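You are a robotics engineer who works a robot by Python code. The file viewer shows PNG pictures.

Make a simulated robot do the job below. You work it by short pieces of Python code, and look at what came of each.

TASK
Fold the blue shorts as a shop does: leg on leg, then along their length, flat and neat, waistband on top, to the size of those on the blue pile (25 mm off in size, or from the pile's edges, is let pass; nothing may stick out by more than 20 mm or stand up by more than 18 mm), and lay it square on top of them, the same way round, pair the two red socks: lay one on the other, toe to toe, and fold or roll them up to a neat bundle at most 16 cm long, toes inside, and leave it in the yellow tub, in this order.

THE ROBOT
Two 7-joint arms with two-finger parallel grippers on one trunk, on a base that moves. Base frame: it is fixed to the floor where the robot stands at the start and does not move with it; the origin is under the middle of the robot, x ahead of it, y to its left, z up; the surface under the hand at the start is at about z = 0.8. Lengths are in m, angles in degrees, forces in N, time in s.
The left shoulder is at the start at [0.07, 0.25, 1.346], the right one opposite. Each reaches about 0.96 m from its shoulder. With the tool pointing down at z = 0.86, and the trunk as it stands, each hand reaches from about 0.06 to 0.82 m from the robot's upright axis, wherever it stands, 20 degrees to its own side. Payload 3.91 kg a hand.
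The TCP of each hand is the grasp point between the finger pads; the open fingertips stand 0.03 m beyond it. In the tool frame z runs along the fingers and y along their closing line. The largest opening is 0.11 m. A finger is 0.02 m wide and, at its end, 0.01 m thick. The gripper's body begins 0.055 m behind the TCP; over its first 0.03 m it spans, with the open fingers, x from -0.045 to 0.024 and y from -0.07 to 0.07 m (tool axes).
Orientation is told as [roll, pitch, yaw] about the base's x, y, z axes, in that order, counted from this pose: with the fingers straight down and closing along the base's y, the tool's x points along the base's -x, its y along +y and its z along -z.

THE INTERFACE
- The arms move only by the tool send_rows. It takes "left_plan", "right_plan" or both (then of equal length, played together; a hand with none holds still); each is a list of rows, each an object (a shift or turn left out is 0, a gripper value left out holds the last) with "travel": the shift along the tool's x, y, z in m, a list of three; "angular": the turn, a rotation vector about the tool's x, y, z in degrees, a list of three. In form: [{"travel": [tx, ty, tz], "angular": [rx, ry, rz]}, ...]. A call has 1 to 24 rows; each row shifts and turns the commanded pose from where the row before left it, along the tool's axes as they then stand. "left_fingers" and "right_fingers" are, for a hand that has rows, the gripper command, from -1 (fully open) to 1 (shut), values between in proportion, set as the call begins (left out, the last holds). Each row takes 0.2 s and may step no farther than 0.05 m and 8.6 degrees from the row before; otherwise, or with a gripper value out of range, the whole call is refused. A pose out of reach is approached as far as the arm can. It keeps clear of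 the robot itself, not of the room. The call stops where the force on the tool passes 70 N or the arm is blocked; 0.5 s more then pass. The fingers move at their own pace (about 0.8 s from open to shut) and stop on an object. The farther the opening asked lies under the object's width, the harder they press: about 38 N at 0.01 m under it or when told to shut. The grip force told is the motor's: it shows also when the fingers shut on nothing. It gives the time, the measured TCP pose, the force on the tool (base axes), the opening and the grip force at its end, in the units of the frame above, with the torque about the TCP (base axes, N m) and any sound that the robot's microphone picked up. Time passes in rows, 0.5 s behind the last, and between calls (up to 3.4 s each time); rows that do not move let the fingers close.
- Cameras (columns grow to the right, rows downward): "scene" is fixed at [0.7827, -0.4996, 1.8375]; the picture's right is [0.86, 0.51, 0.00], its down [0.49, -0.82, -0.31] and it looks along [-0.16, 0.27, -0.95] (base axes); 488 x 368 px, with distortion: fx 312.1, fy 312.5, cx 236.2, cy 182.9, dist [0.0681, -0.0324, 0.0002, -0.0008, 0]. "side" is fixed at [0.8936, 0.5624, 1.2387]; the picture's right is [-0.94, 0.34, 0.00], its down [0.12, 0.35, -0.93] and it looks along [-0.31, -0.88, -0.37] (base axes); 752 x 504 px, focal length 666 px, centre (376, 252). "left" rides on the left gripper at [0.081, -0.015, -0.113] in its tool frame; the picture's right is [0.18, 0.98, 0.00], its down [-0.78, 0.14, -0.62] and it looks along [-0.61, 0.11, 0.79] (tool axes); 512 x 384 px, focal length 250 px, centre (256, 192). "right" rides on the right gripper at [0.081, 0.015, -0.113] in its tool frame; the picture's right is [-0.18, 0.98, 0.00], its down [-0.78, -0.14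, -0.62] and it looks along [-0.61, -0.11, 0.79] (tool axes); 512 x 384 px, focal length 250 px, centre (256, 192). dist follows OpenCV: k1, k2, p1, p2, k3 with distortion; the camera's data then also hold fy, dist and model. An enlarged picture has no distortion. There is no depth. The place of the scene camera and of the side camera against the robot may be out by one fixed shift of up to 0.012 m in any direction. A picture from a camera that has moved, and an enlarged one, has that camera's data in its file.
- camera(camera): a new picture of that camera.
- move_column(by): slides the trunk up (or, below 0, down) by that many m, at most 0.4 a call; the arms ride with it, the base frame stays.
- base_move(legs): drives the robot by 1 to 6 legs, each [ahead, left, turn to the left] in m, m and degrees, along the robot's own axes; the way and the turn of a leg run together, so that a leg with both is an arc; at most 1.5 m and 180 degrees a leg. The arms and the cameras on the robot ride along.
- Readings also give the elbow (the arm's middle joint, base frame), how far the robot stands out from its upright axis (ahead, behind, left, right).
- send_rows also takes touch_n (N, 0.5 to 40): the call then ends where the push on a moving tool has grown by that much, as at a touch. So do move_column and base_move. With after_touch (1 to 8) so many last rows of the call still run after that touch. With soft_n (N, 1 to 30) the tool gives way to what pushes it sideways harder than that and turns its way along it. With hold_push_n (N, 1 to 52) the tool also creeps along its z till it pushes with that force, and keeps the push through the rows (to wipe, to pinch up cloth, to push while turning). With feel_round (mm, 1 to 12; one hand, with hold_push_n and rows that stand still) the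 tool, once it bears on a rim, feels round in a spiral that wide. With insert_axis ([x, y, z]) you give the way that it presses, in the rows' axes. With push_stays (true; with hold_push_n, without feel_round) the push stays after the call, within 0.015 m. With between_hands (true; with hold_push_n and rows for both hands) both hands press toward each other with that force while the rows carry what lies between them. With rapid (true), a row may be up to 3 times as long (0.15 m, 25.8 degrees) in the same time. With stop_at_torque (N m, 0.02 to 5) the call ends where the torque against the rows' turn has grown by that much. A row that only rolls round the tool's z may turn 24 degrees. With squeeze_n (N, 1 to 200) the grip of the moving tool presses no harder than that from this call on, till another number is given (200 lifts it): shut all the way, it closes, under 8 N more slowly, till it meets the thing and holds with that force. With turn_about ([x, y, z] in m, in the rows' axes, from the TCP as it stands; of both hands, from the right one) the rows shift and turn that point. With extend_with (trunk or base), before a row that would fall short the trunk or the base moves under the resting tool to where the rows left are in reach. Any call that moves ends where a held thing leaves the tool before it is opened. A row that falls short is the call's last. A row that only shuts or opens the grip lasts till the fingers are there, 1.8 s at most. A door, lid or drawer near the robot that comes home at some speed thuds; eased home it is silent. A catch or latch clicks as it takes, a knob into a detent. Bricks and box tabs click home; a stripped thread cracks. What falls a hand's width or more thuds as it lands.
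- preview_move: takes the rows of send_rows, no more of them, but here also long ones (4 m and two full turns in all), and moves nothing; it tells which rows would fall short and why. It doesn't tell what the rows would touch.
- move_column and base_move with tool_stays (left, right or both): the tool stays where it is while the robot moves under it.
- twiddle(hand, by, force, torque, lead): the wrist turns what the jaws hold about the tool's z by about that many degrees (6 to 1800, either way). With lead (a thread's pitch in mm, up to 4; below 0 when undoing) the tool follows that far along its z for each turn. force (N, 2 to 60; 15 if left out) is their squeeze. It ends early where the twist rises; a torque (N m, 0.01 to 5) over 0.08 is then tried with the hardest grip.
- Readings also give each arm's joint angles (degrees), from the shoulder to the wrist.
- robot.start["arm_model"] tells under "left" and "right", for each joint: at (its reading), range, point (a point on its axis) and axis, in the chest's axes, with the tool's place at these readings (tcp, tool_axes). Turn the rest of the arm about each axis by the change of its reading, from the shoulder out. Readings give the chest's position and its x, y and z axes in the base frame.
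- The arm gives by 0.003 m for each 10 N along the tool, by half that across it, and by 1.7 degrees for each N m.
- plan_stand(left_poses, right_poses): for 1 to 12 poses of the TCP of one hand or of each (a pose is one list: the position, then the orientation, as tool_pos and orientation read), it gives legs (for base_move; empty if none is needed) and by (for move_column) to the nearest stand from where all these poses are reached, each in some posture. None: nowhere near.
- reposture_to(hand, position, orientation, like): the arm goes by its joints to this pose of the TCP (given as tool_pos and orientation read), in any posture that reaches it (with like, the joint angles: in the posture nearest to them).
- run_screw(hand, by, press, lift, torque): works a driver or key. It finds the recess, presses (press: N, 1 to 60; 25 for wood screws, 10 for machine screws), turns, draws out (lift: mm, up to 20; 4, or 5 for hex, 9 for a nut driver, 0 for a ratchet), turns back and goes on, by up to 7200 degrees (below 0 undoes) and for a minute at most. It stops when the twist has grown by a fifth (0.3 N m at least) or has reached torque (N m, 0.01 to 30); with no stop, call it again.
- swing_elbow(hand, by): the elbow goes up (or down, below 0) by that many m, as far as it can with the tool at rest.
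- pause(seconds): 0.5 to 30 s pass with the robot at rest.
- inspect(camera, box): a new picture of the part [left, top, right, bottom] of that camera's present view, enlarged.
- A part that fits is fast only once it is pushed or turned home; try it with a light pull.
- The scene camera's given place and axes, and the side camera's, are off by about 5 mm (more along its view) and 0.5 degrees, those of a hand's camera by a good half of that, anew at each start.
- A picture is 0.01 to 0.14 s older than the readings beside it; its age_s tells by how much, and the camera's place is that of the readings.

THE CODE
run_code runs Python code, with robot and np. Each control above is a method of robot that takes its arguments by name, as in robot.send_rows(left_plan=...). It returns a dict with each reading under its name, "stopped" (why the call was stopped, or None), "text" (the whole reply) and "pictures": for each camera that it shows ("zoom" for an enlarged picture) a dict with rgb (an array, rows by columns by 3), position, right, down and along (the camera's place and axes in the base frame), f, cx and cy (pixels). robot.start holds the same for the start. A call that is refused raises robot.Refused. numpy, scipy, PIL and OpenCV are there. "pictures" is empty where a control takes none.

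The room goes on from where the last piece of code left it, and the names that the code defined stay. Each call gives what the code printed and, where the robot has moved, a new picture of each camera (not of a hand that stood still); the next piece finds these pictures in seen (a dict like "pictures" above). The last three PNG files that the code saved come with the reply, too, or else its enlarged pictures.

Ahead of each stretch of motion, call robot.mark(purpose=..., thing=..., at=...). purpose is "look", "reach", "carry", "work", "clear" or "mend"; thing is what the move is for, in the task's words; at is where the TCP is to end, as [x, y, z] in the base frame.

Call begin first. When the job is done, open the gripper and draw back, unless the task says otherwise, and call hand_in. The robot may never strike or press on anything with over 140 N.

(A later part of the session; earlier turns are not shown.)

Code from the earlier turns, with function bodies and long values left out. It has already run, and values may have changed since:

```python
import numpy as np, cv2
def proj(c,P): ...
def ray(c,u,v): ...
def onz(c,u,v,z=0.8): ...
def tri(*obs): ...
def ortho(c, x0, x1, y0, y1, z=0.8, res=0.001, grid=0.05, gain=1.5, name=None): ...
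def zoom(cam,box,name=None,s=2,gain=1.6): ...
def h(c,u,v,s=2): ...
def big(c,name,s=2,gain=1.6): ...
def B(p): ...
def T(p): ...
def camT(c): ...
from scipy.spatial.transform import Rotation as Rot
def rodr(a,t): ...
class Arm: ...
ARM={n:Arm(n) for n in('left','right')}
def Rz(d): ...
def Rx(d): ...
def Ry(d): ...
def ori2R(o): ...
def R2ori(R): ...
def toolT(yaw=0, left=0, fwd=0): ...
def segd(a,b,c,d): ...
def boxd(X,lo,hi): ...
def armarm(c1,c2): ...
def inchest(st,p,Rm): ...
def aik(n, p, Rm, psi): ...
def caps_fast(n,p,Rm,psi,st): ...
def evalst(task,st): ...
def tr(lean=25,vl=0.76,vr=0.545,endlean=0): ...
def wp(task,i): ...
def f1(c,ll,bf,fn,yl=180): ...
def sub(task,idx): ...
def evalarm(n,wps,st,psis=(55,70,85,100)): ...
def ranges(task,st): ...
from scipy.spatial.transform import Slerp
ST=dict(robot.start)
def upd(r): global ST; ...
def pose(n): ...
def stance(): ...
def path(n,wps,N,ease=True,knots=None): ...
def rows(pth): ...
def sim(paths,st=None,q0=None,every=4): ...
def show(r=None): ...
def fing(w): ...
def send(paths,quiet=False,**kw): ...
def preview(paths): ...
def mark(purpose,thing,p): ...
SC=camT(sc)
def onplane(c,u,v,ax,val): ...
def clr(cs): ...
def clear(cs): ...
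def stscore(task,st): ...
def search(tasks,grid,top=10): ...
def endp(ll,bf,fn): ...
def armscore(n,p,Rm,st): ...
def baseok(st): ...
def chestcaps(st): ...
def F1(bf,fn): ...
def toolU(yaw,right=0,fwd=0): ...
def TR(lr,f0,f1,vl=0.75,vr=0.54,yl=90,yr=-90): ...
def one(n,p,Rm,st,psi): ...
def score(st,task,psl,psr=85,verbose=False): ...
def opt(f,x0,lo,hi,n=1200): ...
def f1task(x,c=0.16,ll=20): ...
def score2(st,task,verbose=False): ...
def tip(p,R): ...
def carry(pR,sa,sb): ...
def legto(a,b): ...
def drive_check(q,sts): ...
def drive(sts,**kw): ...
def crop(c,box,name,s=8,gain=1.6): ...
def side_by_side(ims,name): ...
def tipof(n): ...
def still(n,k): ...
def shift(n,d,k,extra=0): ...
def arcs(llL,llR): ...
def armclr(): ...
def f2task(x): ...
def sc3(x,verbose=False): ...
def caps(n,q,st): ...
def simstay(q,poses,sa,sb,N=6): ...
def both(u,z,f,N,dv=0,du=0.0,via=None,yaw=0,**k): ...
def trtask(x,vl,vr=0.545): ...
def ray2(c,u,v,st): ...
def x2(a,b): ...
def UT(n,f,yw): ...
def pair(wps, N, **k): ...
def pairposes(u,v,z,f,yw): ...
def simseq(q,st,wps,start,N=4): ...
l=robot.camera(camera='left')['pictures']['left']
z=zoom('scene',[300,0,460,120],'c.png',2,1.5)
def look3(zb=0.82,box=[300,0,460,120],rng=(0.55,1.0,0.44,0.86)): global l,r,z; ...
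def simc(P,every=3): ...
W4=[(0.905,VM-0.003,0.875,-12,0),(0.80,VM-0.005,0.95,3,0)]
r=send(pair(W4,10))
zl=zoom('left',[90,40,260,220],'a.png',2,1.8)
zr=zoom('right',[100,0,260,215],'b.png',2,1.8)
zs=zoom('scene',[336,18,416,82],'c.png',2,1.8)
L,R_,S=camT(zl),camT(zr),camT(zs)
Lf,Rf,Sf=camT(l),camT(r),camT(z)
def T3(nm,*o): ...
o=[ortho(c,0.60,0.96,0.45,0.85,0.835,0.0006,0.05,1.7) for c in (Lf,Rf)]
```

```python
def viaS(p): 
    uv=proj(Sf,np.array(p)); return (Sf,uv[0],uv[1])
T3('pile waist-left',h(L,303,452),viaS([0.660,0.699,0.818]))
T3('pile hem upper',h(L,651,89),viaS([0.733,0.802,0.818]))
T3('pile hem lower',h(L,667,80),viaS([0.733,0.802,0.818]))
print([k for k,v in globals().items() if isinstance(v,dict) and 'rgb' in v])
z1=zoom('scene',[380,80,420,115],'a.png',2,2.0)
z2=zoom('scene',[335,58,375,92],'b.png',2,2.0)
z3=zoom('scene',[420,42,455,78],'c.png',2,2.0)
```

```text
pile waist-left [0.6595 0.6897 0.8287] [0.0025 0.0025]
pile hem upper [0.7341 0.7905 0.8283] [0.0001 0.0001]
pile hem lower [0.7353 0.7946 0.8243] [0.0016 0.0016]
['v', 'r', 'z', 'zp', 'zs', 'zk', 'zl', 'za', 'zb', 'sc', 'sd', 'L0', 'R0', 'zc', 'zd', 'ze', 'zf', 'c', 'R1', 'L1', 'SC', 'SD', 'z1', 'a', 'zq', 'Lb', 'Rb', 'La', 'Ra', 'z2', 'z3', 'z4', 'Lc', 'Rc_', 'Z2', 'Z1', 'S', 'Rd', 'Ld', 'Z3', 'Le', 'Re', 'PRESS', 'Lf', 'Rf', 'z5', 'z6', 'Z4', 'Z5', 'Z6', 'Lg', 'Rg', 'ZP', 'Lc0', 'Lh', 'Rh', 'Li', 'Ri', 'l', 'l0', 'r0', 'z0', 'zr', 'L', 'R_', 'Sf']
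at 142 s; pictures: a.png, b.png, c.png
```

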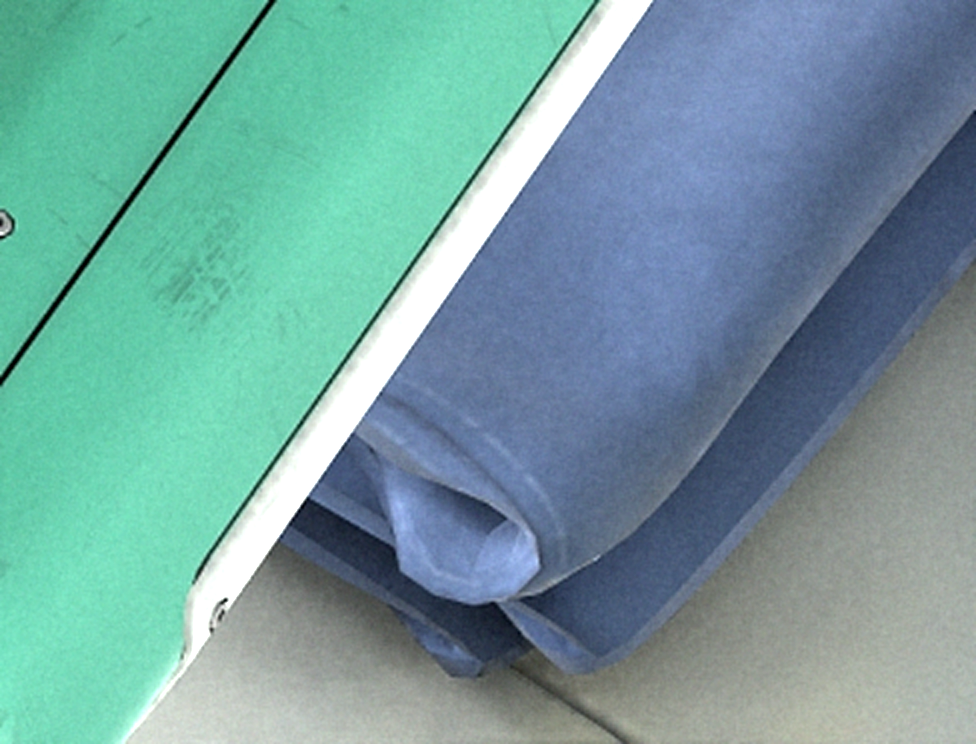

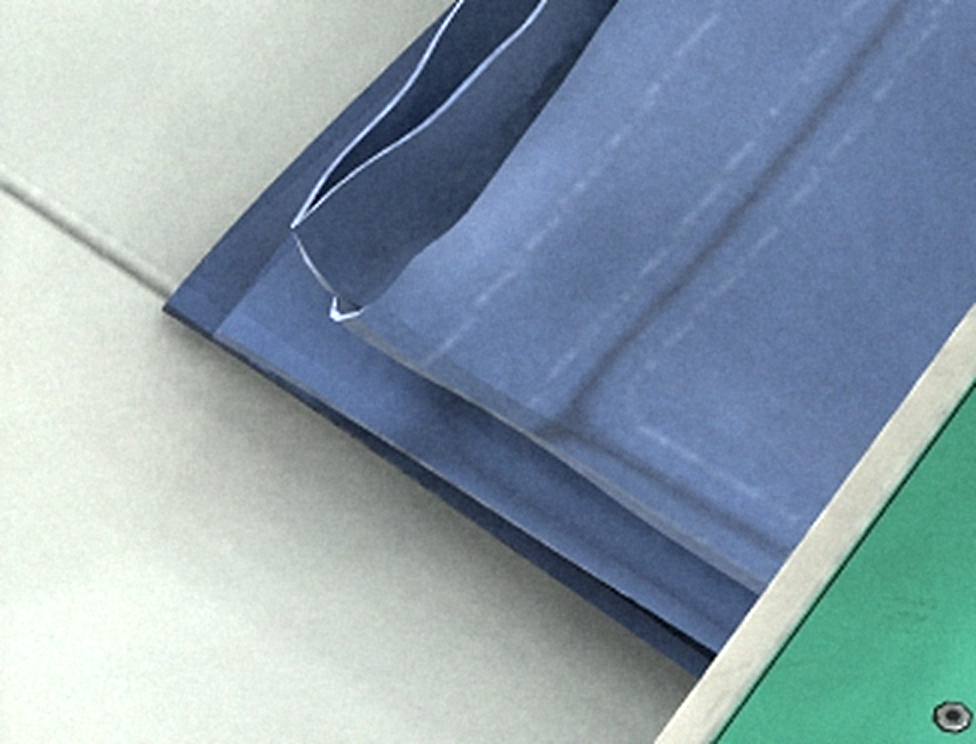

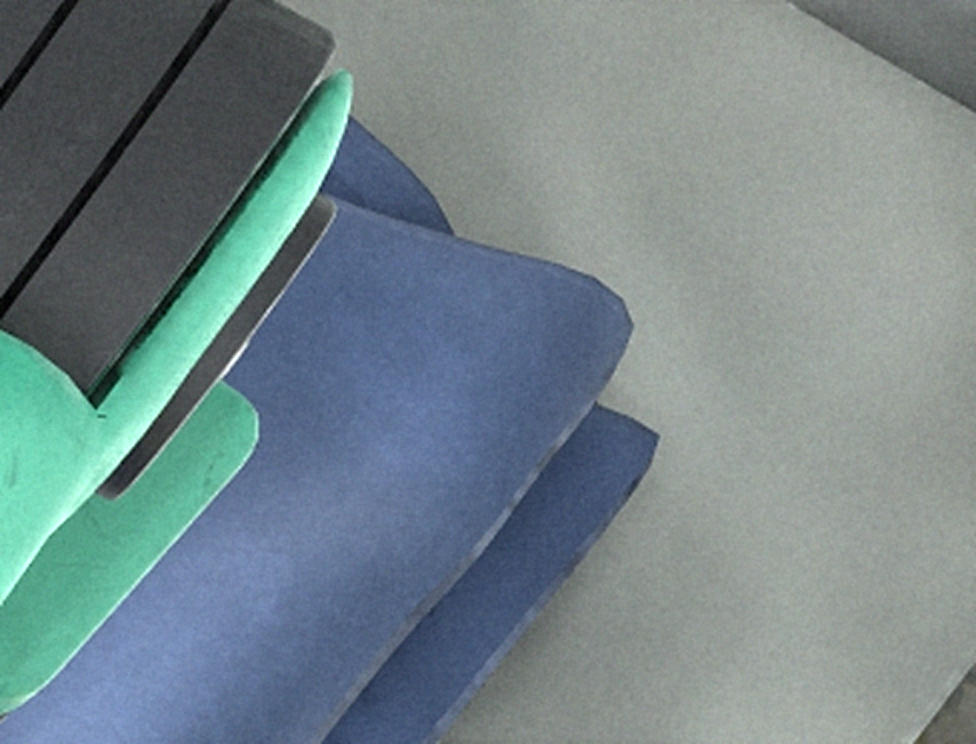

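```python
T3('seam left LS',h(L,433,515),h(S,603,282))
T3('seam left LR',h(L,433,515),h(R_,412,73))
T3('table corner LS',h(Lf,875,20),(SC,476,55))
zt=zoom('scene',[456,40,488,70],'a.png',2,2.0)
def tryp(wl=None,wr=None,N=12):
    P={}
    if wl: P['left']=path('left',wl,N)
    if wr: P['right']=path('right',wr,N)
    simc(P,4); return P
for lean in (28,15,5):
    print(lean); tryp([tip([0.74,0.76,0.89],toolU(-90,lean,0)),tip([0.735,0.772,0.836],toolU(-90,lean,0))])
```

```text
seam left LS [0.7076 0.6817 0.861 ] [0.0054 0.0054]
seam left LR [0.6995 0.6813 0.8459] [0.0027 0.0027]
table corner LS [0.9982 0.9107 0.7892] [0.0109 0.0109]
28
 0 | l e0.000 el[0.49 0.67 1.32] 0.052 B2 q[  97   38 -125   83 -107   74  116] | r e0.000 el[0.82 0.03 1.13] 0.159 wall2 q[  66    1  -80   74 -116   59    5] aa 0.022
 4 | l e0.000 el[0.45 0.69 1.31] 0.055 B2 q[  96   44 -127   85 -110   70  116] | r e0.000 el[0.82 0.03 1.13] 0.159 wall2 q[  66    1  -80   74 -116   59    5] aa 0.062
 8 | l e0.000 el[0.44 0.7  1.29] 0.036 flat q[  93   46 -128   84 -114   64  117] | r e0.000 el[0.82 0.03 1.13] 0.159 wall2 q[  66    1  -80   74 -116   59    5] aa 0.102
12 | l e0.000 el[0.45 0.69 1.26] 0.017 flat q[  88   45 -129   79 -115   60  118] | r e0.000 el[0.82 0.03 1.13] 0.159 wall2 q[  66    1  -80   74 -116   59    5] aa 0.127
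15
 0 | l e0.000 el[0.49 0.67 1.32] 0.052 B2 q[  97   38 -125   83 -107   74  116] | r e0.000 el[0.82 0.03 1.13] 0.159 wall2 q[  66    1  -80   74 -116   59    5] aa 0.022
 4 | l e0.000 el[0.44 0.7  1.31] 0.054 flat q[  96   46 -124   83 -104   68  110] | r e0.000 el[0.82 0.03 1.13] 0.159 wall2 q[  66    1  -80   74 -116   59    5] aa 0.083
 8 | l e0.000 el[0.42 0.71 1.28] 0.026 flat q[  91   49 -123   79  -99   61  102] | r e0.000 el[0.82 0.03 1.13] 0.159 wall2 q[  66    1  -80   74 -116   59    5] aa 0.140
12 | l e0.000 el[0.43 0.7  1.26] 0.005 flat q[  86   47 -123   74 -100   56  101] | r e0.000 el[0.82 0.03 1.13] 0.159 wall2 q[  66    1  -80   74 -116   59    5] aa 0.159
5
 0 | l e0.000 el[0.49 0.67 1.32] 0.052 B2 q[  97   38 -125   83 -107   74  116] | r e0.000 el[0.82 0.03 1.13] 0.159 wall2 q[  66    1  -80   74 -116   59    5] aa 0.022
 4 | l e0.000 el[0.44 0.7  1.31] 0.053 flat q[  96   46 -123   82 -100   68  106] | r e0.000 el[0.82 0.03 1.13] 0.159 wall2 q[  66    1  -80   74 -116   59    5] aa 0.094
 8 | l e0.000 el[0.41 0.71 1.28] 0.019 flat q[  90   51 -119   74  -88   63   91] | r e0.000 el[0.82 0.03 1.13] 0.159 wall2 q[  66    1  -80   74 -116   59    5] aa 0.170
12 | l e0.000 el[0.42 0.7  1.25] -0.007 flat q[  84   48 -119   68  -86   58   87] | r e0.000 el[0.82 0.03 1.13] 0.159 wall2 q[  66    1  -80   74 -116   59    5] aa 0.191
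at 142 s; pictures: a.png
```

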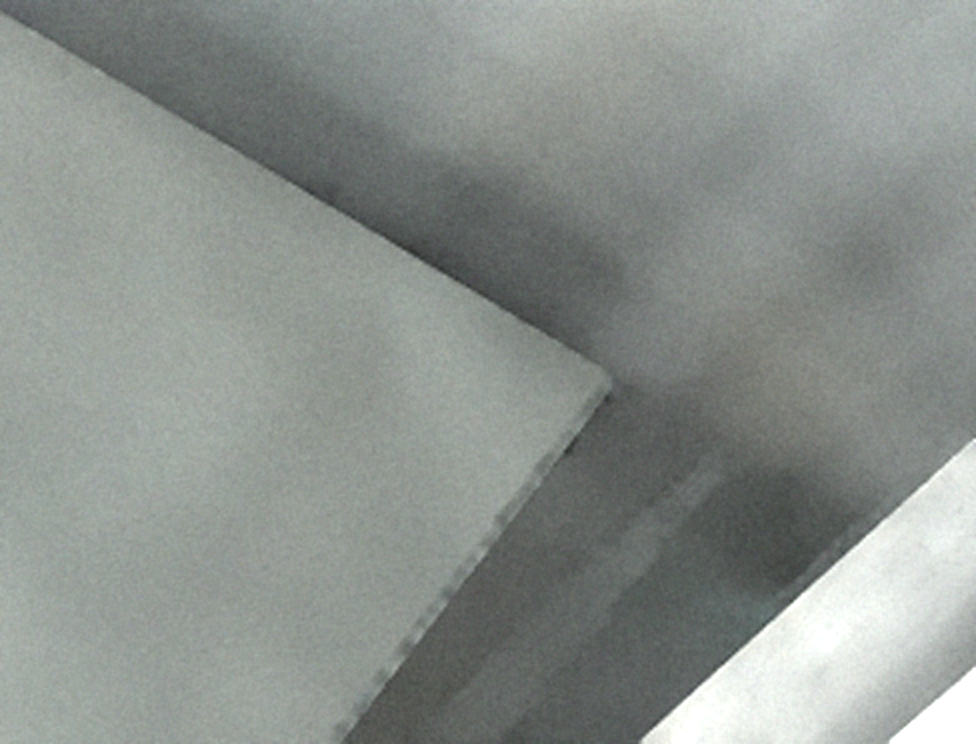

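```python
from scipy.optimize import least_squares
def pert(c,x):
    c=dict(c); Rr=Rot.from_rotvec(x[3:6]).as_matrix(); c['position']=np.array(c['position'])+x[:3]
    for k in('right','down','along'): c[k]=Rr@np.array(c[k])
    return c
def BA(feat,sig={'L':(0.004,0.008),'R':(0.004,0.008),'S':(0.015,0.01),'D':(0.015,0.01)},quiet=False):
    # feat: name -> (list of (group,cam,u,v), z or None)
    G=sorted({o[0] for f in feat.values() for o in f[0]}); names=list(feat)
    P0=np.array([tri(*[o[1:] for o in feat[n][0]])[0] for n in names])
    def res(x):
        d={g:x[6*i:6*i+6] for i,g in enumerate(G)}; P=x[6*len(G):].reshape(-1,3); o=[]
        for g in G: o+=list(d[g][:3]/sig[g[0]][0])+list(d[g][3:]/sig[g[0]][1])
        for n,p in zip(names,P):
            for g,c,u,v in feat[n][0]:
                cc=pert(c,d[g]); o+=list(np.cross(p-cc['position'],ray(cc,u,v))/0.001)
            if feat[n][1] is not None: o.append((p[2]-feat[n][1])/0.001)
        return np.array(o)
    s=least_squares(res,np.r_[np.zeros(6*len(G)),P0.ravel()],loss='soft_l1')
    d={g:s.x[6*i:6*i+6] for i,g in enumerate(G)}; P=dict(zip(names,s.x[6*len(G):].reshape(-1,3)))
    if not quiet:
        for g in G: print(g,np.round(d[g][:3],4),np.round(np.degrees(d[g][3:]),2))
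        for n in names: print('%-18s'%n,np.round(P[n],4),[round(float(np.linalg.norm(np.cross(P[n]-pert(c,d[g])['position'],ray(pert(c,d[g]),u,v)))),4) for g,c,u,v in feat[n][0]])
    return d,P
g=lambda G,c,u,v:(G,c,u/2,v/2)
F={'tab far-left':([g('L',Lf,875,20),g('S',camT(zt),610,382)],0.80),
 'tab near-right':([g('R',Rf,97,411),g('S',Sf,36,290)],0.80),
 'waist top':([g('L',L,253,509),g('R',R_,283,104),g('S',S,505,208)],None),
 'waist low':([g('L',L,217,538),g('R',R_,283,176),g('S',S,428,240)],None),
 'seam left':([g('L',L,433,515),g('R',R_,412,73),g('S',S,603,282)],None),
 'hem top':([g('L',L,484,73),g('S',S,795,82)],None),
 'hem low':([g('L',L,470,104),g('S',S,712,139)],None),
 'hem crease':([g('L',L,480,175),g('S',S,735,147)],None),
 'pile far-left':([g('L',Lf,735,233),g('S',camT(z3),659,436)],None),
 'fold left':([g('L',Lf,722,240),g('S',camT(z3),633,327)],None),
 'pile near-right':([g('R',R_,397,728),g('S',camT(z2),163,309)],None),
 'waist right':([g('R',R_,455,730),g('S',camT(z2),337,317)],None),
 'pile far-right':([g('R',Rf,767,329),g('S',camT(z1),597,668)],None),
 'fold right':([g('R',Rf,745,345),g('S',camT(z1),541,566)],None)}
dBA,PBA=BA(F)
```

```text
L [ 0.0014 -0.0003  0.0023] [ 0.23 -0.5  -0.04]
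R [-0.0012 -0.0003  0.0002] [ 0.21  0.41 -0.13]
S [-0.0029  0.0094 -0.0032] [-0.39 -0.14  0.61]
tab far-left       [0.9883 0.8987 0.7998] [0.0004, 0.0003]
tab near-right     [0.4678 0.5068 0.8   ] [0.0005, 0.0005]
waist top          [0.6623 0.6778 0.8564] [0.0001, 0.0002, 0.0002]
waist low          [0.647  0.6676 0.8403] [0.0007, 0.0005, 0.0002]
seam left          [0.7009 0.6816 0.849 ] [0.0002, 0.0006, 0.0004]
hem top            [0.7067 0.7802 0.8595] [0.0005, 0.0005]
hem low            [0.6927 0.7825 0.8239] [0.0001, 0.0001]
hem crease         [0.7034 0.7621 0.8442] [0.0, 0.0]
pile far-left      [0.9194 0.7632 0.8294] [0.0001, 0.0001]
fold left          [0.9025 0.754  0.8534] [0.0001, 0.0001]
pile near-right    [0.6411 0.4884 0.8185] [0.0045, 0.0014]
waist right        [0.6703 0.4867 0.841 ] [0.0002, 0.0002]
pile far-right     [0.9167 0.4935 0.8276] [0.0001, 0.0001]
fold right         [0.8988 0.4881 0.847 ] [0.0006, 0.0006]
at 142 s; pictures: none, as the robot has not moved
```

```python
def profile(cA,ptsA,cB,ptsB):
    # rays of cA cut with the curtain through the polyline ptsB of cB
    Bq=np.array(ptsB,float); t=np.linspace(0,len(Bq)-1,400); Q=np.c_[np.interp(t,range(len(Bq)),Bq[:,0]),np.interp(t,range(len(Bq)),Bq[:,1])]
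    for a in ptsA:
        rs=[tri(h(cA,*a),h(cB,*q)) for q in Q]; i=int(np.argmin([x[1][0] for x in rs]))
        print(a,np.round(rs[i][0],4),round(rs[i][1][0],4))
zl2=zoom('left',[270,85,380,167],'a.png',2,2.0)
zr2=zoom('right',[300,120,400,195],'b.png',2,2.0)
profile(pert(camT(z3),dBA['S']),[(330,198),(455,235),(560,265),(600,282),(622,297),(633,327),(598,400)],pert(Lf,dBA['L']),[(450,276),(500,260),(550,249),(600,243),(650,242),(690,241),(724,240)])
```

```text
(330, 198) [0.8475 0.7442 0.8524] 0.0001
(455, 235) [0.8685 0.7475 0.8562] 0.0
(560, 265) [0.8857 0.7503 0.8596] 0.0
(600, 282) [0.8929 0.7516 0.8597] 0.0
(622, 297) [0.8975 0.7526 0.8586] 0.0
(633, 327) [0.9025 0.754  0.8535] 0.0
(598, 400) [0.9067 0.7566 0.835 ] 0.0
at 142 s; pictures: a.png, b.png
```

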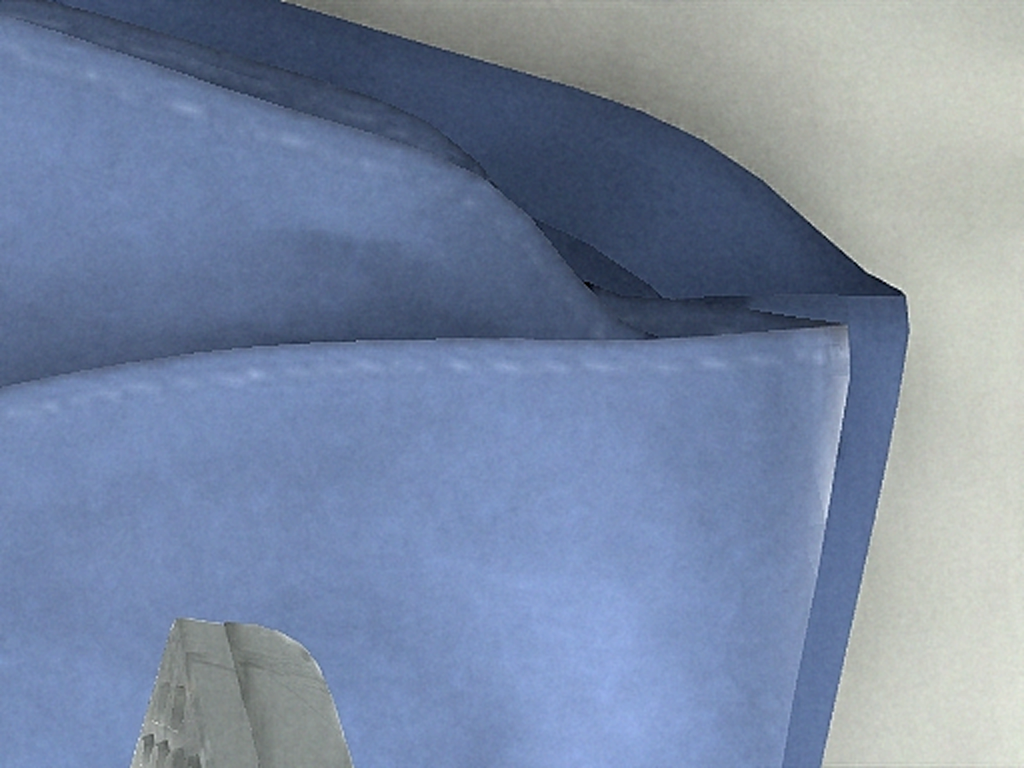

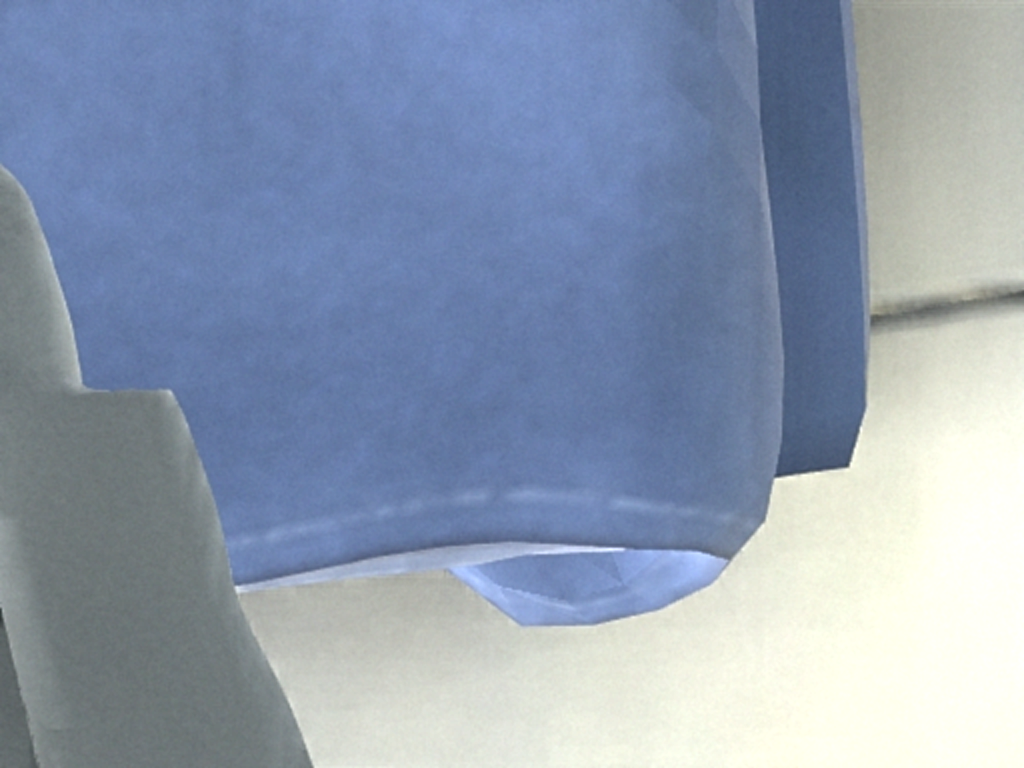

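```python
def seqsim(steps,st=None,q=None):
    st=st or stance(); q=dict(q or {n:np.radians(ST[n+'_joint angles']) for n in ARM}); cur={n:pose(n) for n in ARM}
    for stp in steps:
        mn={n:(9,'') for n in ARM}; aa=9; er={n:0 for n in ARM}
        for s in np.linspace(0,1,7)[1:]:
            cs={}
            for n in ARM:
                if n in stp:
                    p=cur[n][0]*(1-s)+stp[n][0]*s; Rm=Slerp([0,1],Rot.from_matrix([cur[n][1],stp[n][1]]))(s).as_matrix()
                    q[n],e=ARM[n].ik(*inchest(st,p,Rm),q[n]); er[n]=max(er[n],e)
                cs[n]=caps(n,q[n],st); c=clr(cs[n]); mn[n]=min(mn[n],c)
            aa=min(aa,armarm(cs['left'],cs['right']))
        cur.update(stp)
        print(' | '.join('%s e%.3f el%s %.3f %s q%s'%(n[0],er[n],np.round(cs[n][0][1],2),*mn[n],np.round(np.degrees(q[n])).astype(int)) for n in ARM),'aa %.3f'%aa)
    return q
tl=lambda u,v,z,f=0,lean=28:tip([u,v,z],toolU(-90,lean,f))
steps=[{'left':tl(0.897,0.742,0.88,-8),'right':tl(0.902,0.553,0.88,-8,33)},
{'left':tl(0.899,0.747,0.842,-8),'right':tl(0.903,0.558,0.842,-8,33)},
{'left':tl(0.88,0.74,0.885,-6),'right':tl(0.88,0.52,0.90,-6,33)},
{'left':tl(0.74,0.755,0.88,0),'right':tl(0.82,0.40,0.98,0,30)},
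{'left':tl(0.735,0.778,0.83,0)},
{'left':tl(0.72,0.74,0.885,0)},
{'left':tl(0.67,0.665,0.88,0)},
{'left':tl(0.667,0.672,0.838,0)}]
seqsim(steps)
s=list(stance()); s[3]+=0.05; print('trunk +0.05'); seqsim(steps,st=tuple(s));
```

```text
l e0.000 el[0.54 0.63 1.25] 0.042 flat q[  85   28 -121   57 -108   58  111] | r e0.000 el[0.78 0.08 1.13] 0.071 wall2 q[  65   -8  -81   47 -117   48  -14] aa 0.025
l e0.000 el[0.55 0.62 1.22] 0.027 B1 q[  81   26 -121   51 -107   55  110] | r e0.000 el[0.76 0.1  1.11] 0.049 sign q[  62  -11  -81   39 -115   44  -19] aa 0.026
l e0.000 el[0.54 0.64 1.26] 0.031 B1 q[  87   30 -122   61 -108   60  112] | r e0.000 el[0.81 0.04 1.12] 0.055 sign q[  65    0  -82   62 -119   52   -6] aa 0.030
l e0.000 el[0.44 0.7  1.29] 0.036 flat q[  92   46 -128   84 -114   64  118] | r e0.000 el[ 0.86 -0.08  1.14] 0.109 wall2 q[  67   17  -79   95 -116   66    9] aa 0.075
l e0.000 el[0.45 0.69 1.26] 0.014 flat q[  87   44 -128   77 -115   59  117] | r e0.000 el[ 0.86 -0.08  1.14] 0.140 wall q[  67   17  -79   95 -116   66    9] aa 0.209
l e0.000 el[0.43 0.7  1.29] 0.018 flat q[  94   48 -129   90 -116   66  121] | r e0.000 el[ 0.86 -0.08  1.14] 0.140 wall q[  67   17  -79   95 -116   66    9] aa 0.196
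l e0.000 el[0.41 0.71 1.3 ] 0.021 B1 q[  94   50 -130  105 -123   72  135] | r e0.000 el[ 0.86 -0.08  1.14] 0.140 wall q[  67   17  -79   95 -116   66    9] aa 0.158
l e0.000 el[0.42 0.7  1.27] 0.004 B1 q[  90   49 -131  101 -125   68  136] | r e0.000 el[ 0.86 -0.08  1.14] 0.140 wall q[  67   17  -79   95 -116   66    9] aa 0.159
trunk +0.05
l e0.000 el[0.56 0.61 1.27] 0.047 B2 q[  80   25 -121   51 -108   55  111] | r e0.000 el[0.76 0.09 1.16] 0.071 wall2 q[  62  -11  -82   39 -115   43  -19] aa 0.025
l e0.000 el[0.56 0.6  1.24] 0.050 B1 q[  76   22 -121   43 -107   51  108] | r e0.000 el[0.73 0.12 1.15] 0.049 sign q[  59  -16  -80   26 -112   39  -29] aa 0.026
l e0.000 el[0.55 0.62 1.28] 0.054 B1 q[  82   27 -122   55 -108   57  112] | r e0.000 el[0.8  0.04 1.15] 0.055 sign q[  62   -2  -83   56 -119   47   -9] aa 0.030
l e0.000 el[0.46 0.69 1.31] 0.054 B2 q[  87   43 -129   80 -116   60  120] | r e0.000 el[ 0.85 -0.08  1.17] 0.109 wall2 q[  64   17  -82   92 -119   61    8] aa 0.075
l e0.000 el[0.47 0.68 1.28] 0.039 flat q[  81   41 -129   71 -116   54  118] | r e0.000 el[ 0.85 -0.08  1.17] 0.149 wall q[  64   17  -82   92 -119   61    8] aa 0.209
l e0.000 el[0.44 0.7  1.32] 0.043 B1 q[  88   45 -129   86 -118   62  124] | r e0.000 el[ 0.85 -0.08  1.17] 0.149 wall q[  64   17  -82   92 -119   61    8] aa 0.196
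l e0.000 el[0.43 0.7  1.32] 0.039 B1 q[  89   48 -131  101 -126   68  137] | r e0.000 el[ 0.85 -0.08  1.17] 0.149 wall q[  64   17  -82   92 -119   61    8] aa 0.158
l e0.000 el[0.44 0.7  1.3 ] 0.022 B1 q[  84   46 -132   96 -128   64  139] | r e0.000 el[ 0.85 -0.08  1.17] 0.149 wall q[  64   17  -82   92 -119   61    8] aa 0.159
at 142 s; pictures: none, as the robot has not moved
```

```python
mark('work','blue shorts',[0.898,0.64,0.868])
P={'left':path('left',[tl(0.875,0.732,0.895,-6),tl(0.896,0.741,0.852,-7)],9),'right':path('right',[tl(0.88,0.545,0.895,-6,33),tl(0.900,0.553,0.852,-7,33)],9)}
send(P,left_fingers=fing(0.0),right_fingers=fing(0.0),squeeze_n=10)
r=send({n:shift(n,[0.0,-0.003,-0.006],3,8) for n in ARM},hold_push_n=11)
print(tipof('left'),tipof('right'), ST.get('left_mean force'),ST.get('right_mean force')); armclr()
look3(0.84)
big(l,'a.png',2,1.6); big(r,'b.png',2,1.6)
```

```text
t 144.7 stance [ 0.326  0.071 23.6    1.287]
left [0.8924 0.7272 0.8781] ori [  7.8  27.8 -86.1] F [-0.1, 0.1, 0.5] w 0.0 g 10.9 elbow [0.549 0.621 1.236] [83.5, 27.1, -121.7, 54.7, -107.7, 57.3, 111.6]
right [0.8968 0.5383 0.8761] ori [  8.6  32.8 -85. ] F [0.5, -0.2, 0.5] w 0.0 g 5.4 elbow [0.773 0.083 1.114] [63.3, -9.3, -81.5, 43.4, -115.6, 45.5, -16.7]
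t 147.1 stance [ 0.324  0.068 23.6    1.288]
left [0.895  0.7299 0.8652] ori [  8.   27.9 -86. ] F [-1.8, -0.2, 11.5] w 0.0 g 10.3 elbow [0.555 0.612 1.222] [81.3, 25.6, -121.1, 50.5, -107.2, 56.0, 109.9]
right [0.8963 0.541  0.8656] ori [  8.6  33.2 -84.9] F [0.3, -0.6, 11.0] w 0.0 g 6.8 elbow [0.763 0.092 1.111] [62.5, -11.2, -81.1, 39.2, -114.3, 43.9, -19.8]
[0.8982 0.7441 0.8389] [0.8993 0.5575 0.8408] [-0.88, -0.13, 9.54] [0.42, -1.13, 10.27]
left (np.float64(0.026460476357140758), 'B1')
right (np.float64(0.054412625782970625), 'sign')
at 147 s; pictures: scene, right, left, side, c.png, a.png, b.png
```

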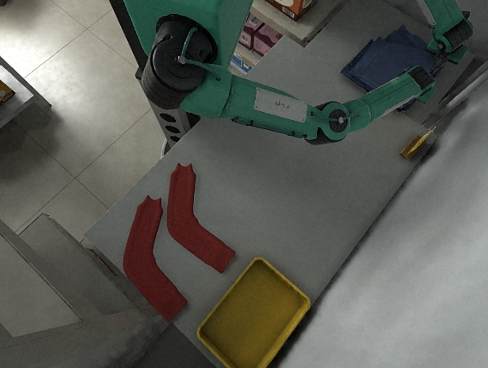

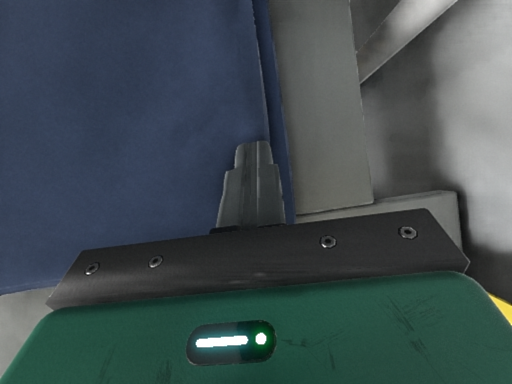

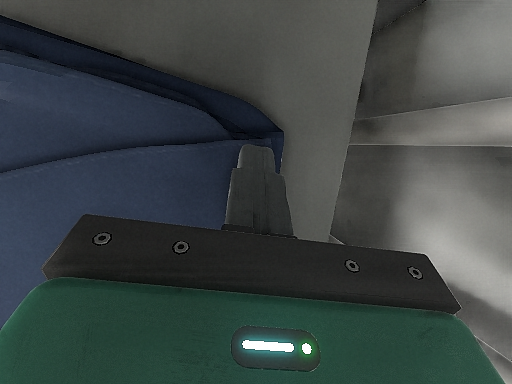

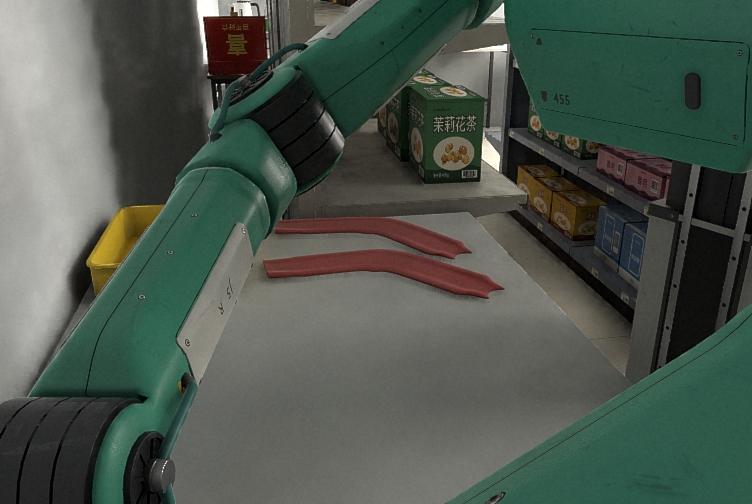

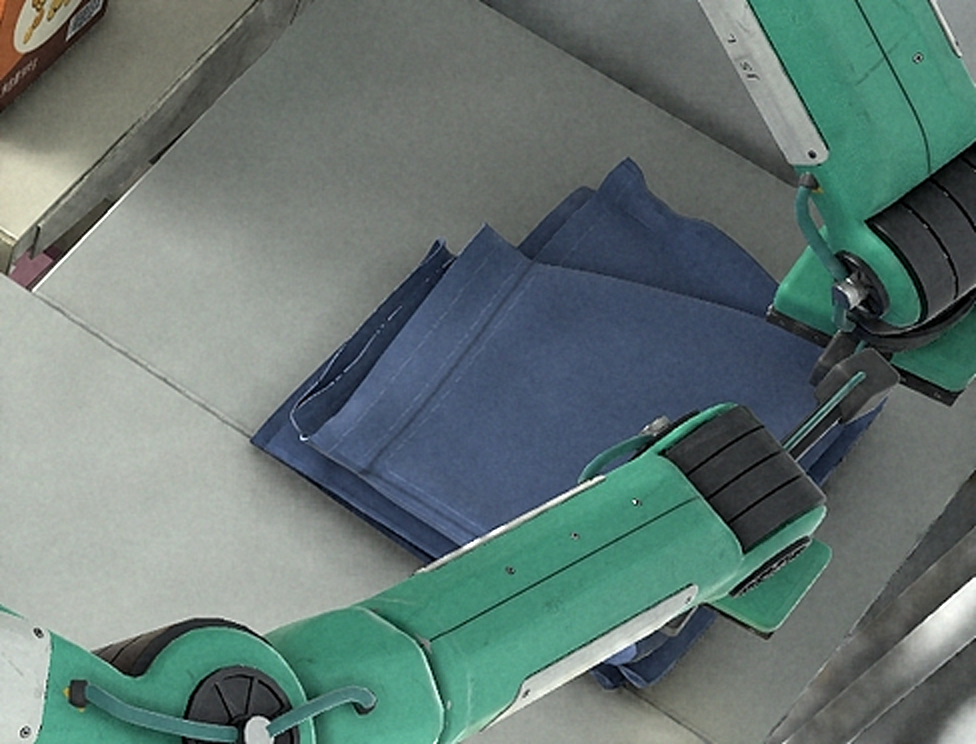

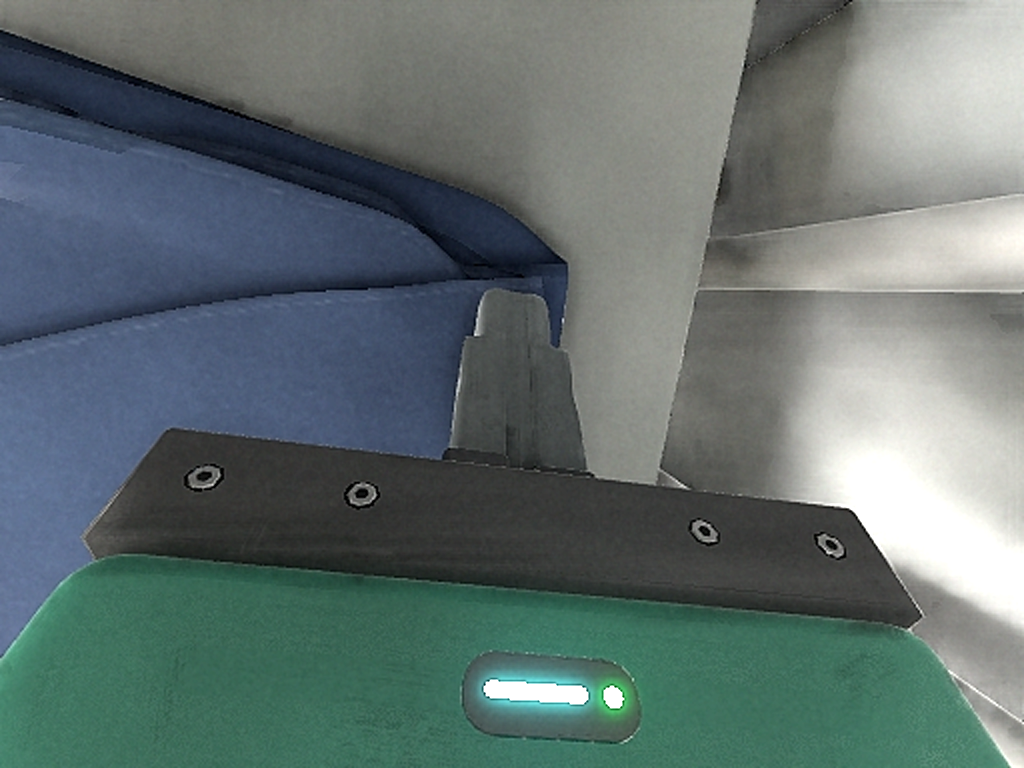

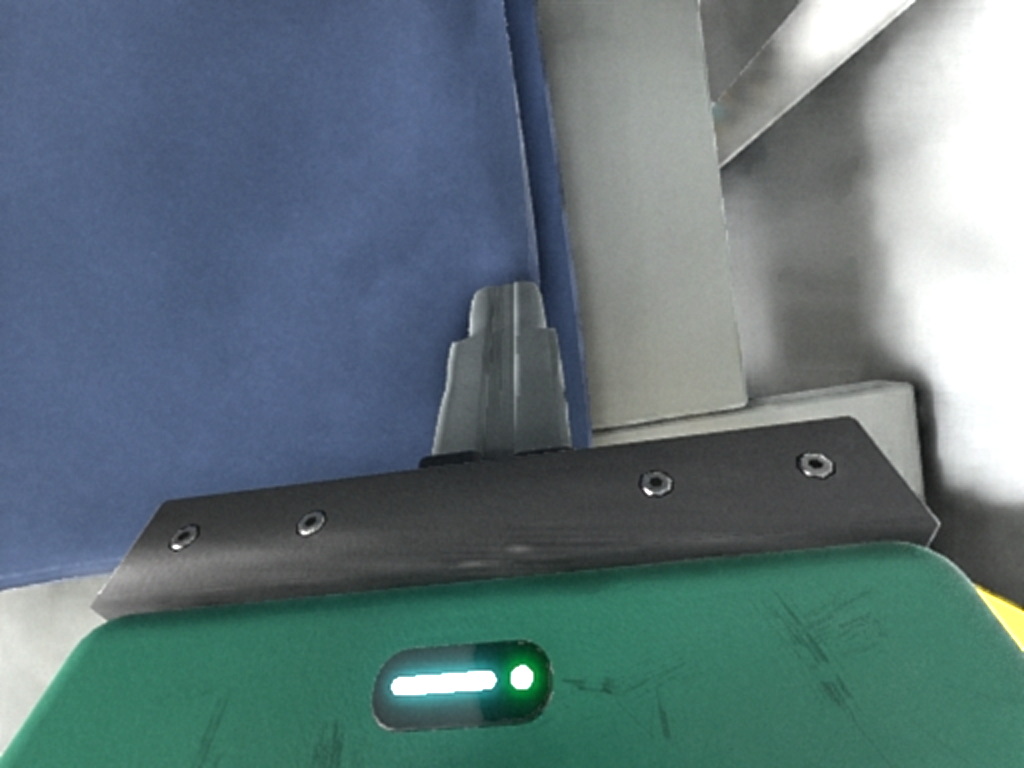

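```python
print(ST['time'], tipof('left'), tipof('right'))
mark('clear','blue shorts',[0.895,0.635,0.935])
r=upd(robot.move_column(by=0.07)); show(r); armclr()
print(tipof('left'),tipof('right'))
look3(0.84)
zl2=zoom('left',[150,60,330,195],'a.png',2,2.0)
z3=zoom('scene',[380,35,460,115],'c.png',2,2.0)
big(r,'b.png',2,1.6)
```

```text
147.1 [0.8982 0.7441 0.8389] [0.8993 0.5575 0.8408]
t 148.6 stance [ 0.327  0.071 23.6    1.359]
left [0.8947 0.7316 0.9283] ori [  7.9  27.7 -86.1] F [0.0, 0.0, 0.4] w 0.0 g 10.7 elbow [0.554 0.612 1.291] [81.0, 25.7, -121.4, 50.7, -107.4, 55.5, 110.3]
right [0.8969 0.5424 0.93  ] ori [  8.5  32.7 -85. ] F [0.5, 0.0, 0.5] w 0.0 g 6.3 elbow [0.762 0.093 1.18 ] [62.1, -11.4, -81.1, 38.9, -114.7, 43.8, -19.7]
left (np.float64(0.0630194554395397), 'B2')
right (np.float64(0.07414935698410044), 'wall2')
[0.8979 0.7456 0.902 ] [0.8999 0.5587 0.905 ]
at 149 s; pictures: scene, right, left, side, a.png, c.png, b.png
```

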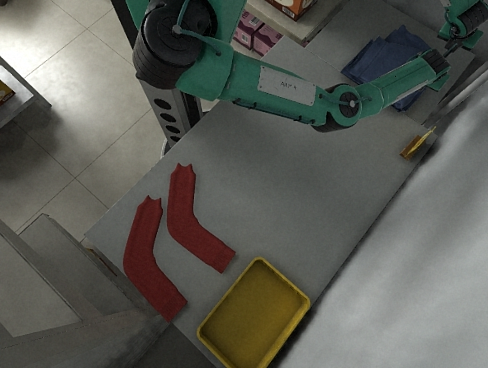

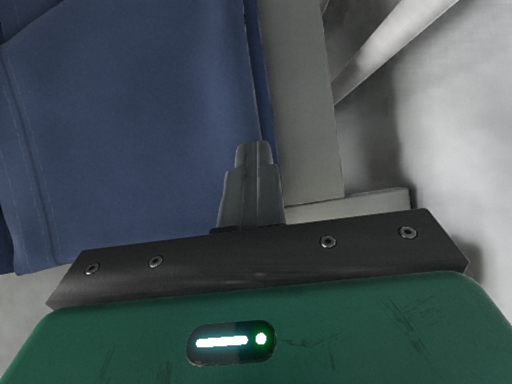

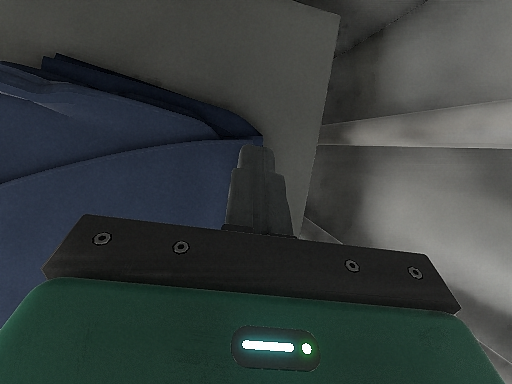

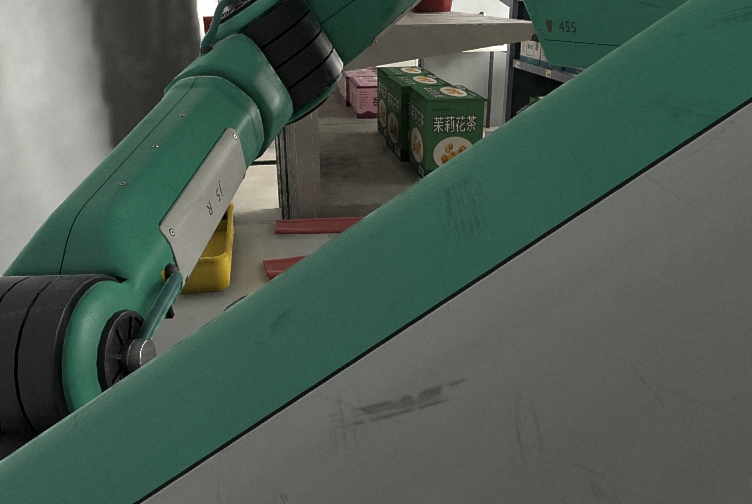

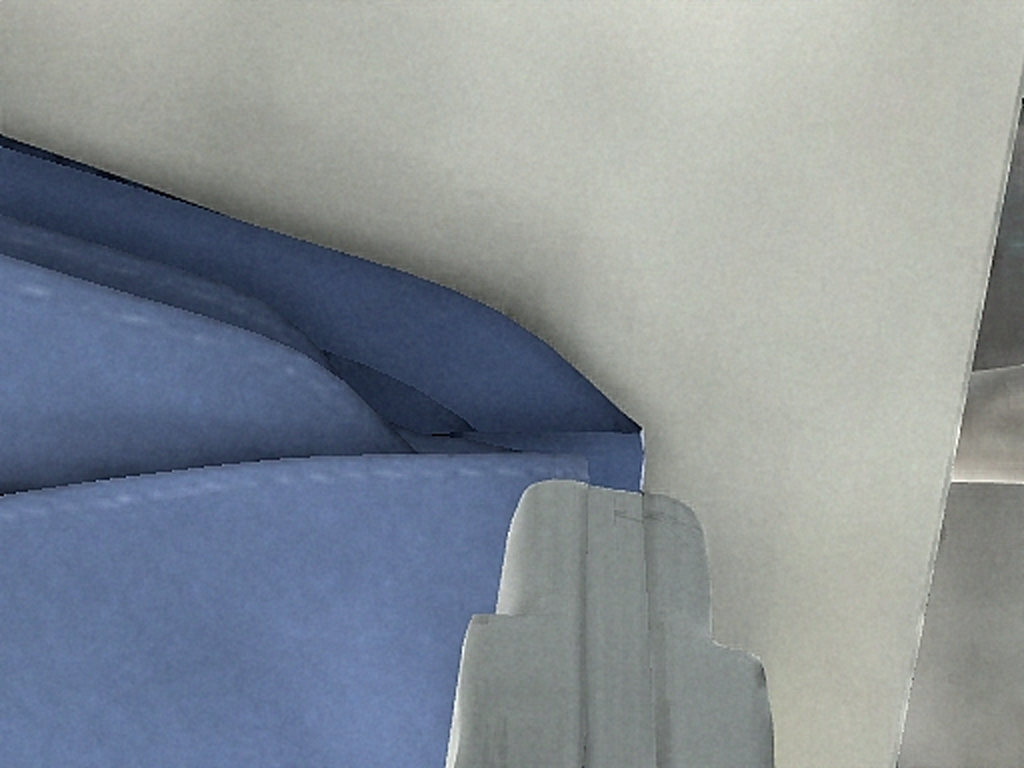

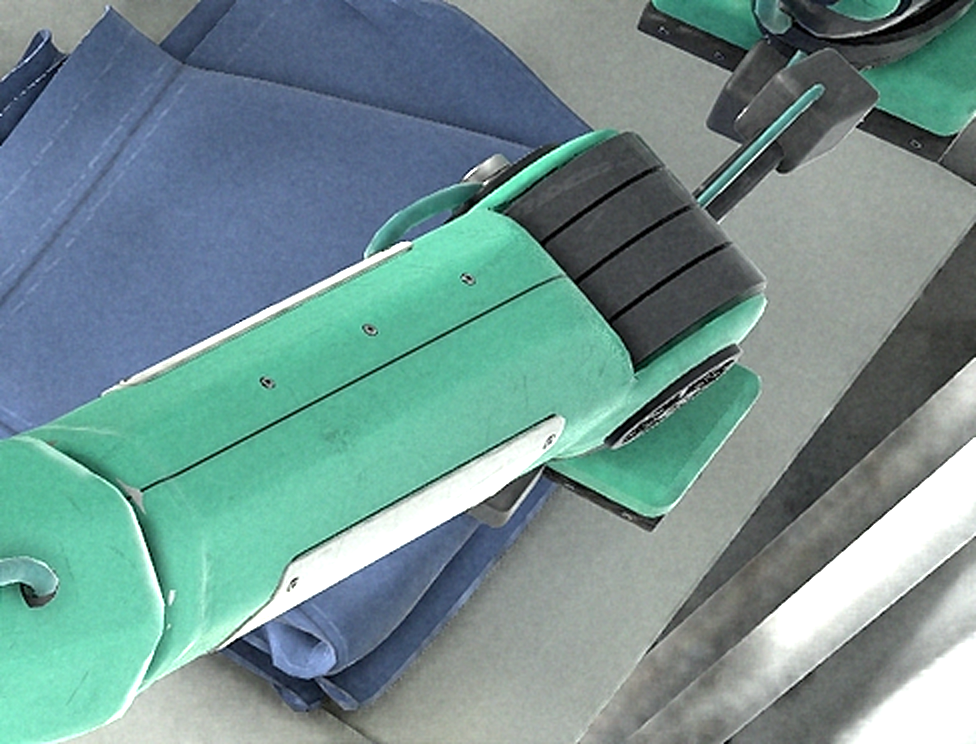

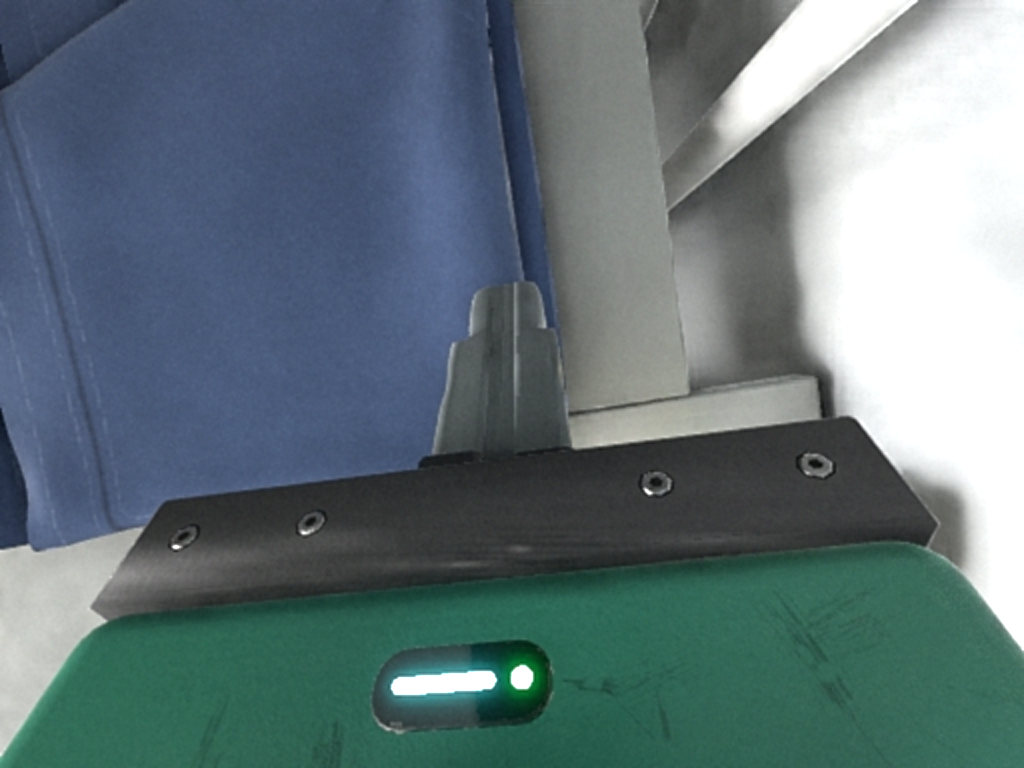

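```python
Lk=camT(zl2); Lkf=camT(l)
profile(pert(camT(z3),dBA['S']),[(300,95),(400,115),(480,133),(535,147)],pert(Lkf,dBA['L']),[(0,368),(100,337),(200,310),(300,291),(400,281),(480,279)])
steps=[{'left':tl(0.76,0.755,0.895,0),'right':tl(0.896,0.512,0.885,-8,33)},
{'left':tl(0.735,0.768,0.86,0),'right':tl(0.896,0.505,0.86,-8,33)},
{'left':tl(0.735,0.780,0.83,0),'right':tl(0.897,0.512,0.84,-8,33)},
{'left':tl(0.72,0.74,0.885,0),'right':tl(0.87,0.47,0.90,-6,33)},
{'left':tl(0.67,0.665,0.88,0),'right':tl(0.76,0.2,0.97,0,20)},
{'left':tl(0.667,0.672,0.838,0),'right':tl(0.72,0.1,0.97,0,10)}]
seqsim(steps);
```

```text
(300, 95) [0.7466 0.7072 0.8443] 0.0
(400, 115) [0.7825 0.724  0.8455] 0.0
(480, 133) [0.8118 0.7354 0.8474] 0.0001
(535, 147) [0.8322 0.7421 0.8491] 0.0001
l e0.000 el[0.47 0.68 1.32] 0.041 B2 q[  86   40 -128   75 -114   60  119] | r e0.000 el[0.79 0.04 1.16] 0.072 wall2 q[  59   -3  -84   51 -120   43  -12] aa 0.037
l e0.000 el[0.46 0.68 1.31] 0.042 B2 q[  82   42 -129   74 -117   56  120] | r e0.000 el[0.78 0.04 1.15] 0.061 sign q[  58   -3  -84   49 -120   41  -14] aa 0.130
l e0.000 el[0.47 0.68 1.29] 0.048 B1 q[  79   40 -129   68 -116   53  118] | r e0.000 el[0.77 0.06 1.14] 0.047 sign q[  56   -6  -84   43 -118   39  -18] aa 0.155
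l e0.000 el[0.45 0.69 1.33] 0.038 B2 q[  86   44 -130   83 -119   60  125] | r e0.000 el[ 0.81 -0.01  1.16] 0.056 sign q[  59    6  -84   67 -124   47   -4] aa 0.155
l e0.000 el[0.44 0.7  1.33] 0.036 B2 q[  86   46 -131   99 -127   66  138] | r e0.000 el[ 0.84 -0.24  1.2 ] 0.126 sign q[  59   39  -86  121 -124   69   16] aa 0.171
l e0.000 el[0.45 0.69 1.3 ] 0.030 B1 q[  82   44 -132   94 -129   63  140] | r e0.000 el[ 0.82 -0.29  1.22] 0.161 wall q[  59   48  -90  132 -124   78   19] aa 0.291
at 149 s; pictures: none, as the robot has not moved
```

```python
mark('work','blue shorts',[0.728,0.765,0.858])
P={'left':path('left',[tl(0.76,0.752,0.893,0),tl(0.73,0.760,0.868,0),tl(0.728,0.771,0.846,0)],11),'right':path('right',[tl(0.897,0.515,0.885,-8,33),tl(0.897,0.507,0.853,-8,33)],11)}
send(P,left_fingers=fing(0.022),squeeze_n=200,right_fingers=fing(0.003))
r=send({'left':shift('left',[0,0.002,-0.008],3,8),'right':shift('right',[0,-0.002,-0.005],3,8)},hold_push_n=9)
print(tipof('left'),tipof('right'), ST.get('left_mean force'),ST.get('right_mean force')); armclr()
look3(0.84)
big(l,'a.png',2,1.6); big(r,'b.png',2,1.6)
```

```text
t 151.3 stance [ 0.326  0.071 23.6    1.358]
left [0.7274 0.7581 0.873 ] ori [  0.1  28.2 -90.1] F [-0.1, 0.0, 0.6] w 0.022 g 0.1 elbow [0.447 0.683 1.291] [79.0, 43.9, -123.7, 74.3, -120.8, 57.2, 119.2]
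right [0.8934 0.49   0.8786] ori [  9.3  32.5 -85. ] F [0.7, -0.1, 0.5] w 0.002 g 0.1 elbow [0.776 0.041 1.148] [57.7, -3.6, -84.2, 48.3, -119.7, 40.7, -14.4]
t 153.9 stance [ 0.324  0.068 23.6    1.359]
left [0.7281 0.7611 0.8631] ori [  0.2  28.3 -90.1] F [-1.5, -1.1, 10.0] w 0.022 g 0.1 elbow [0.451 0.68  1.282] [77.4, 43.0, -123.3, 71.7, -120.6, 55.8, 118.4]
right [0.8942 0.4934 0.8678] ori [  9.2  32.7 -85. ] F [-0.2, -2.4, 7.8] w 0.002 g 0.2 elbow [0.767 0.052 1.145] [57.0, -5.7, -83.8, 43.8, -117.9, 39.2, -17.8]
[0.7282 0.7754 0.8367] [0.8976 0.5098 0.8429] [-1.68, -0.85, 10.01] [-0.21, -2.24, 7.3]
left (np.float64(0.03306176818177375), 'B1')
right (np.float64(0.05299241664187468), 'sign')
at 154 s; pictures: scene, right, left, side, c.png, a.png, b.png
```

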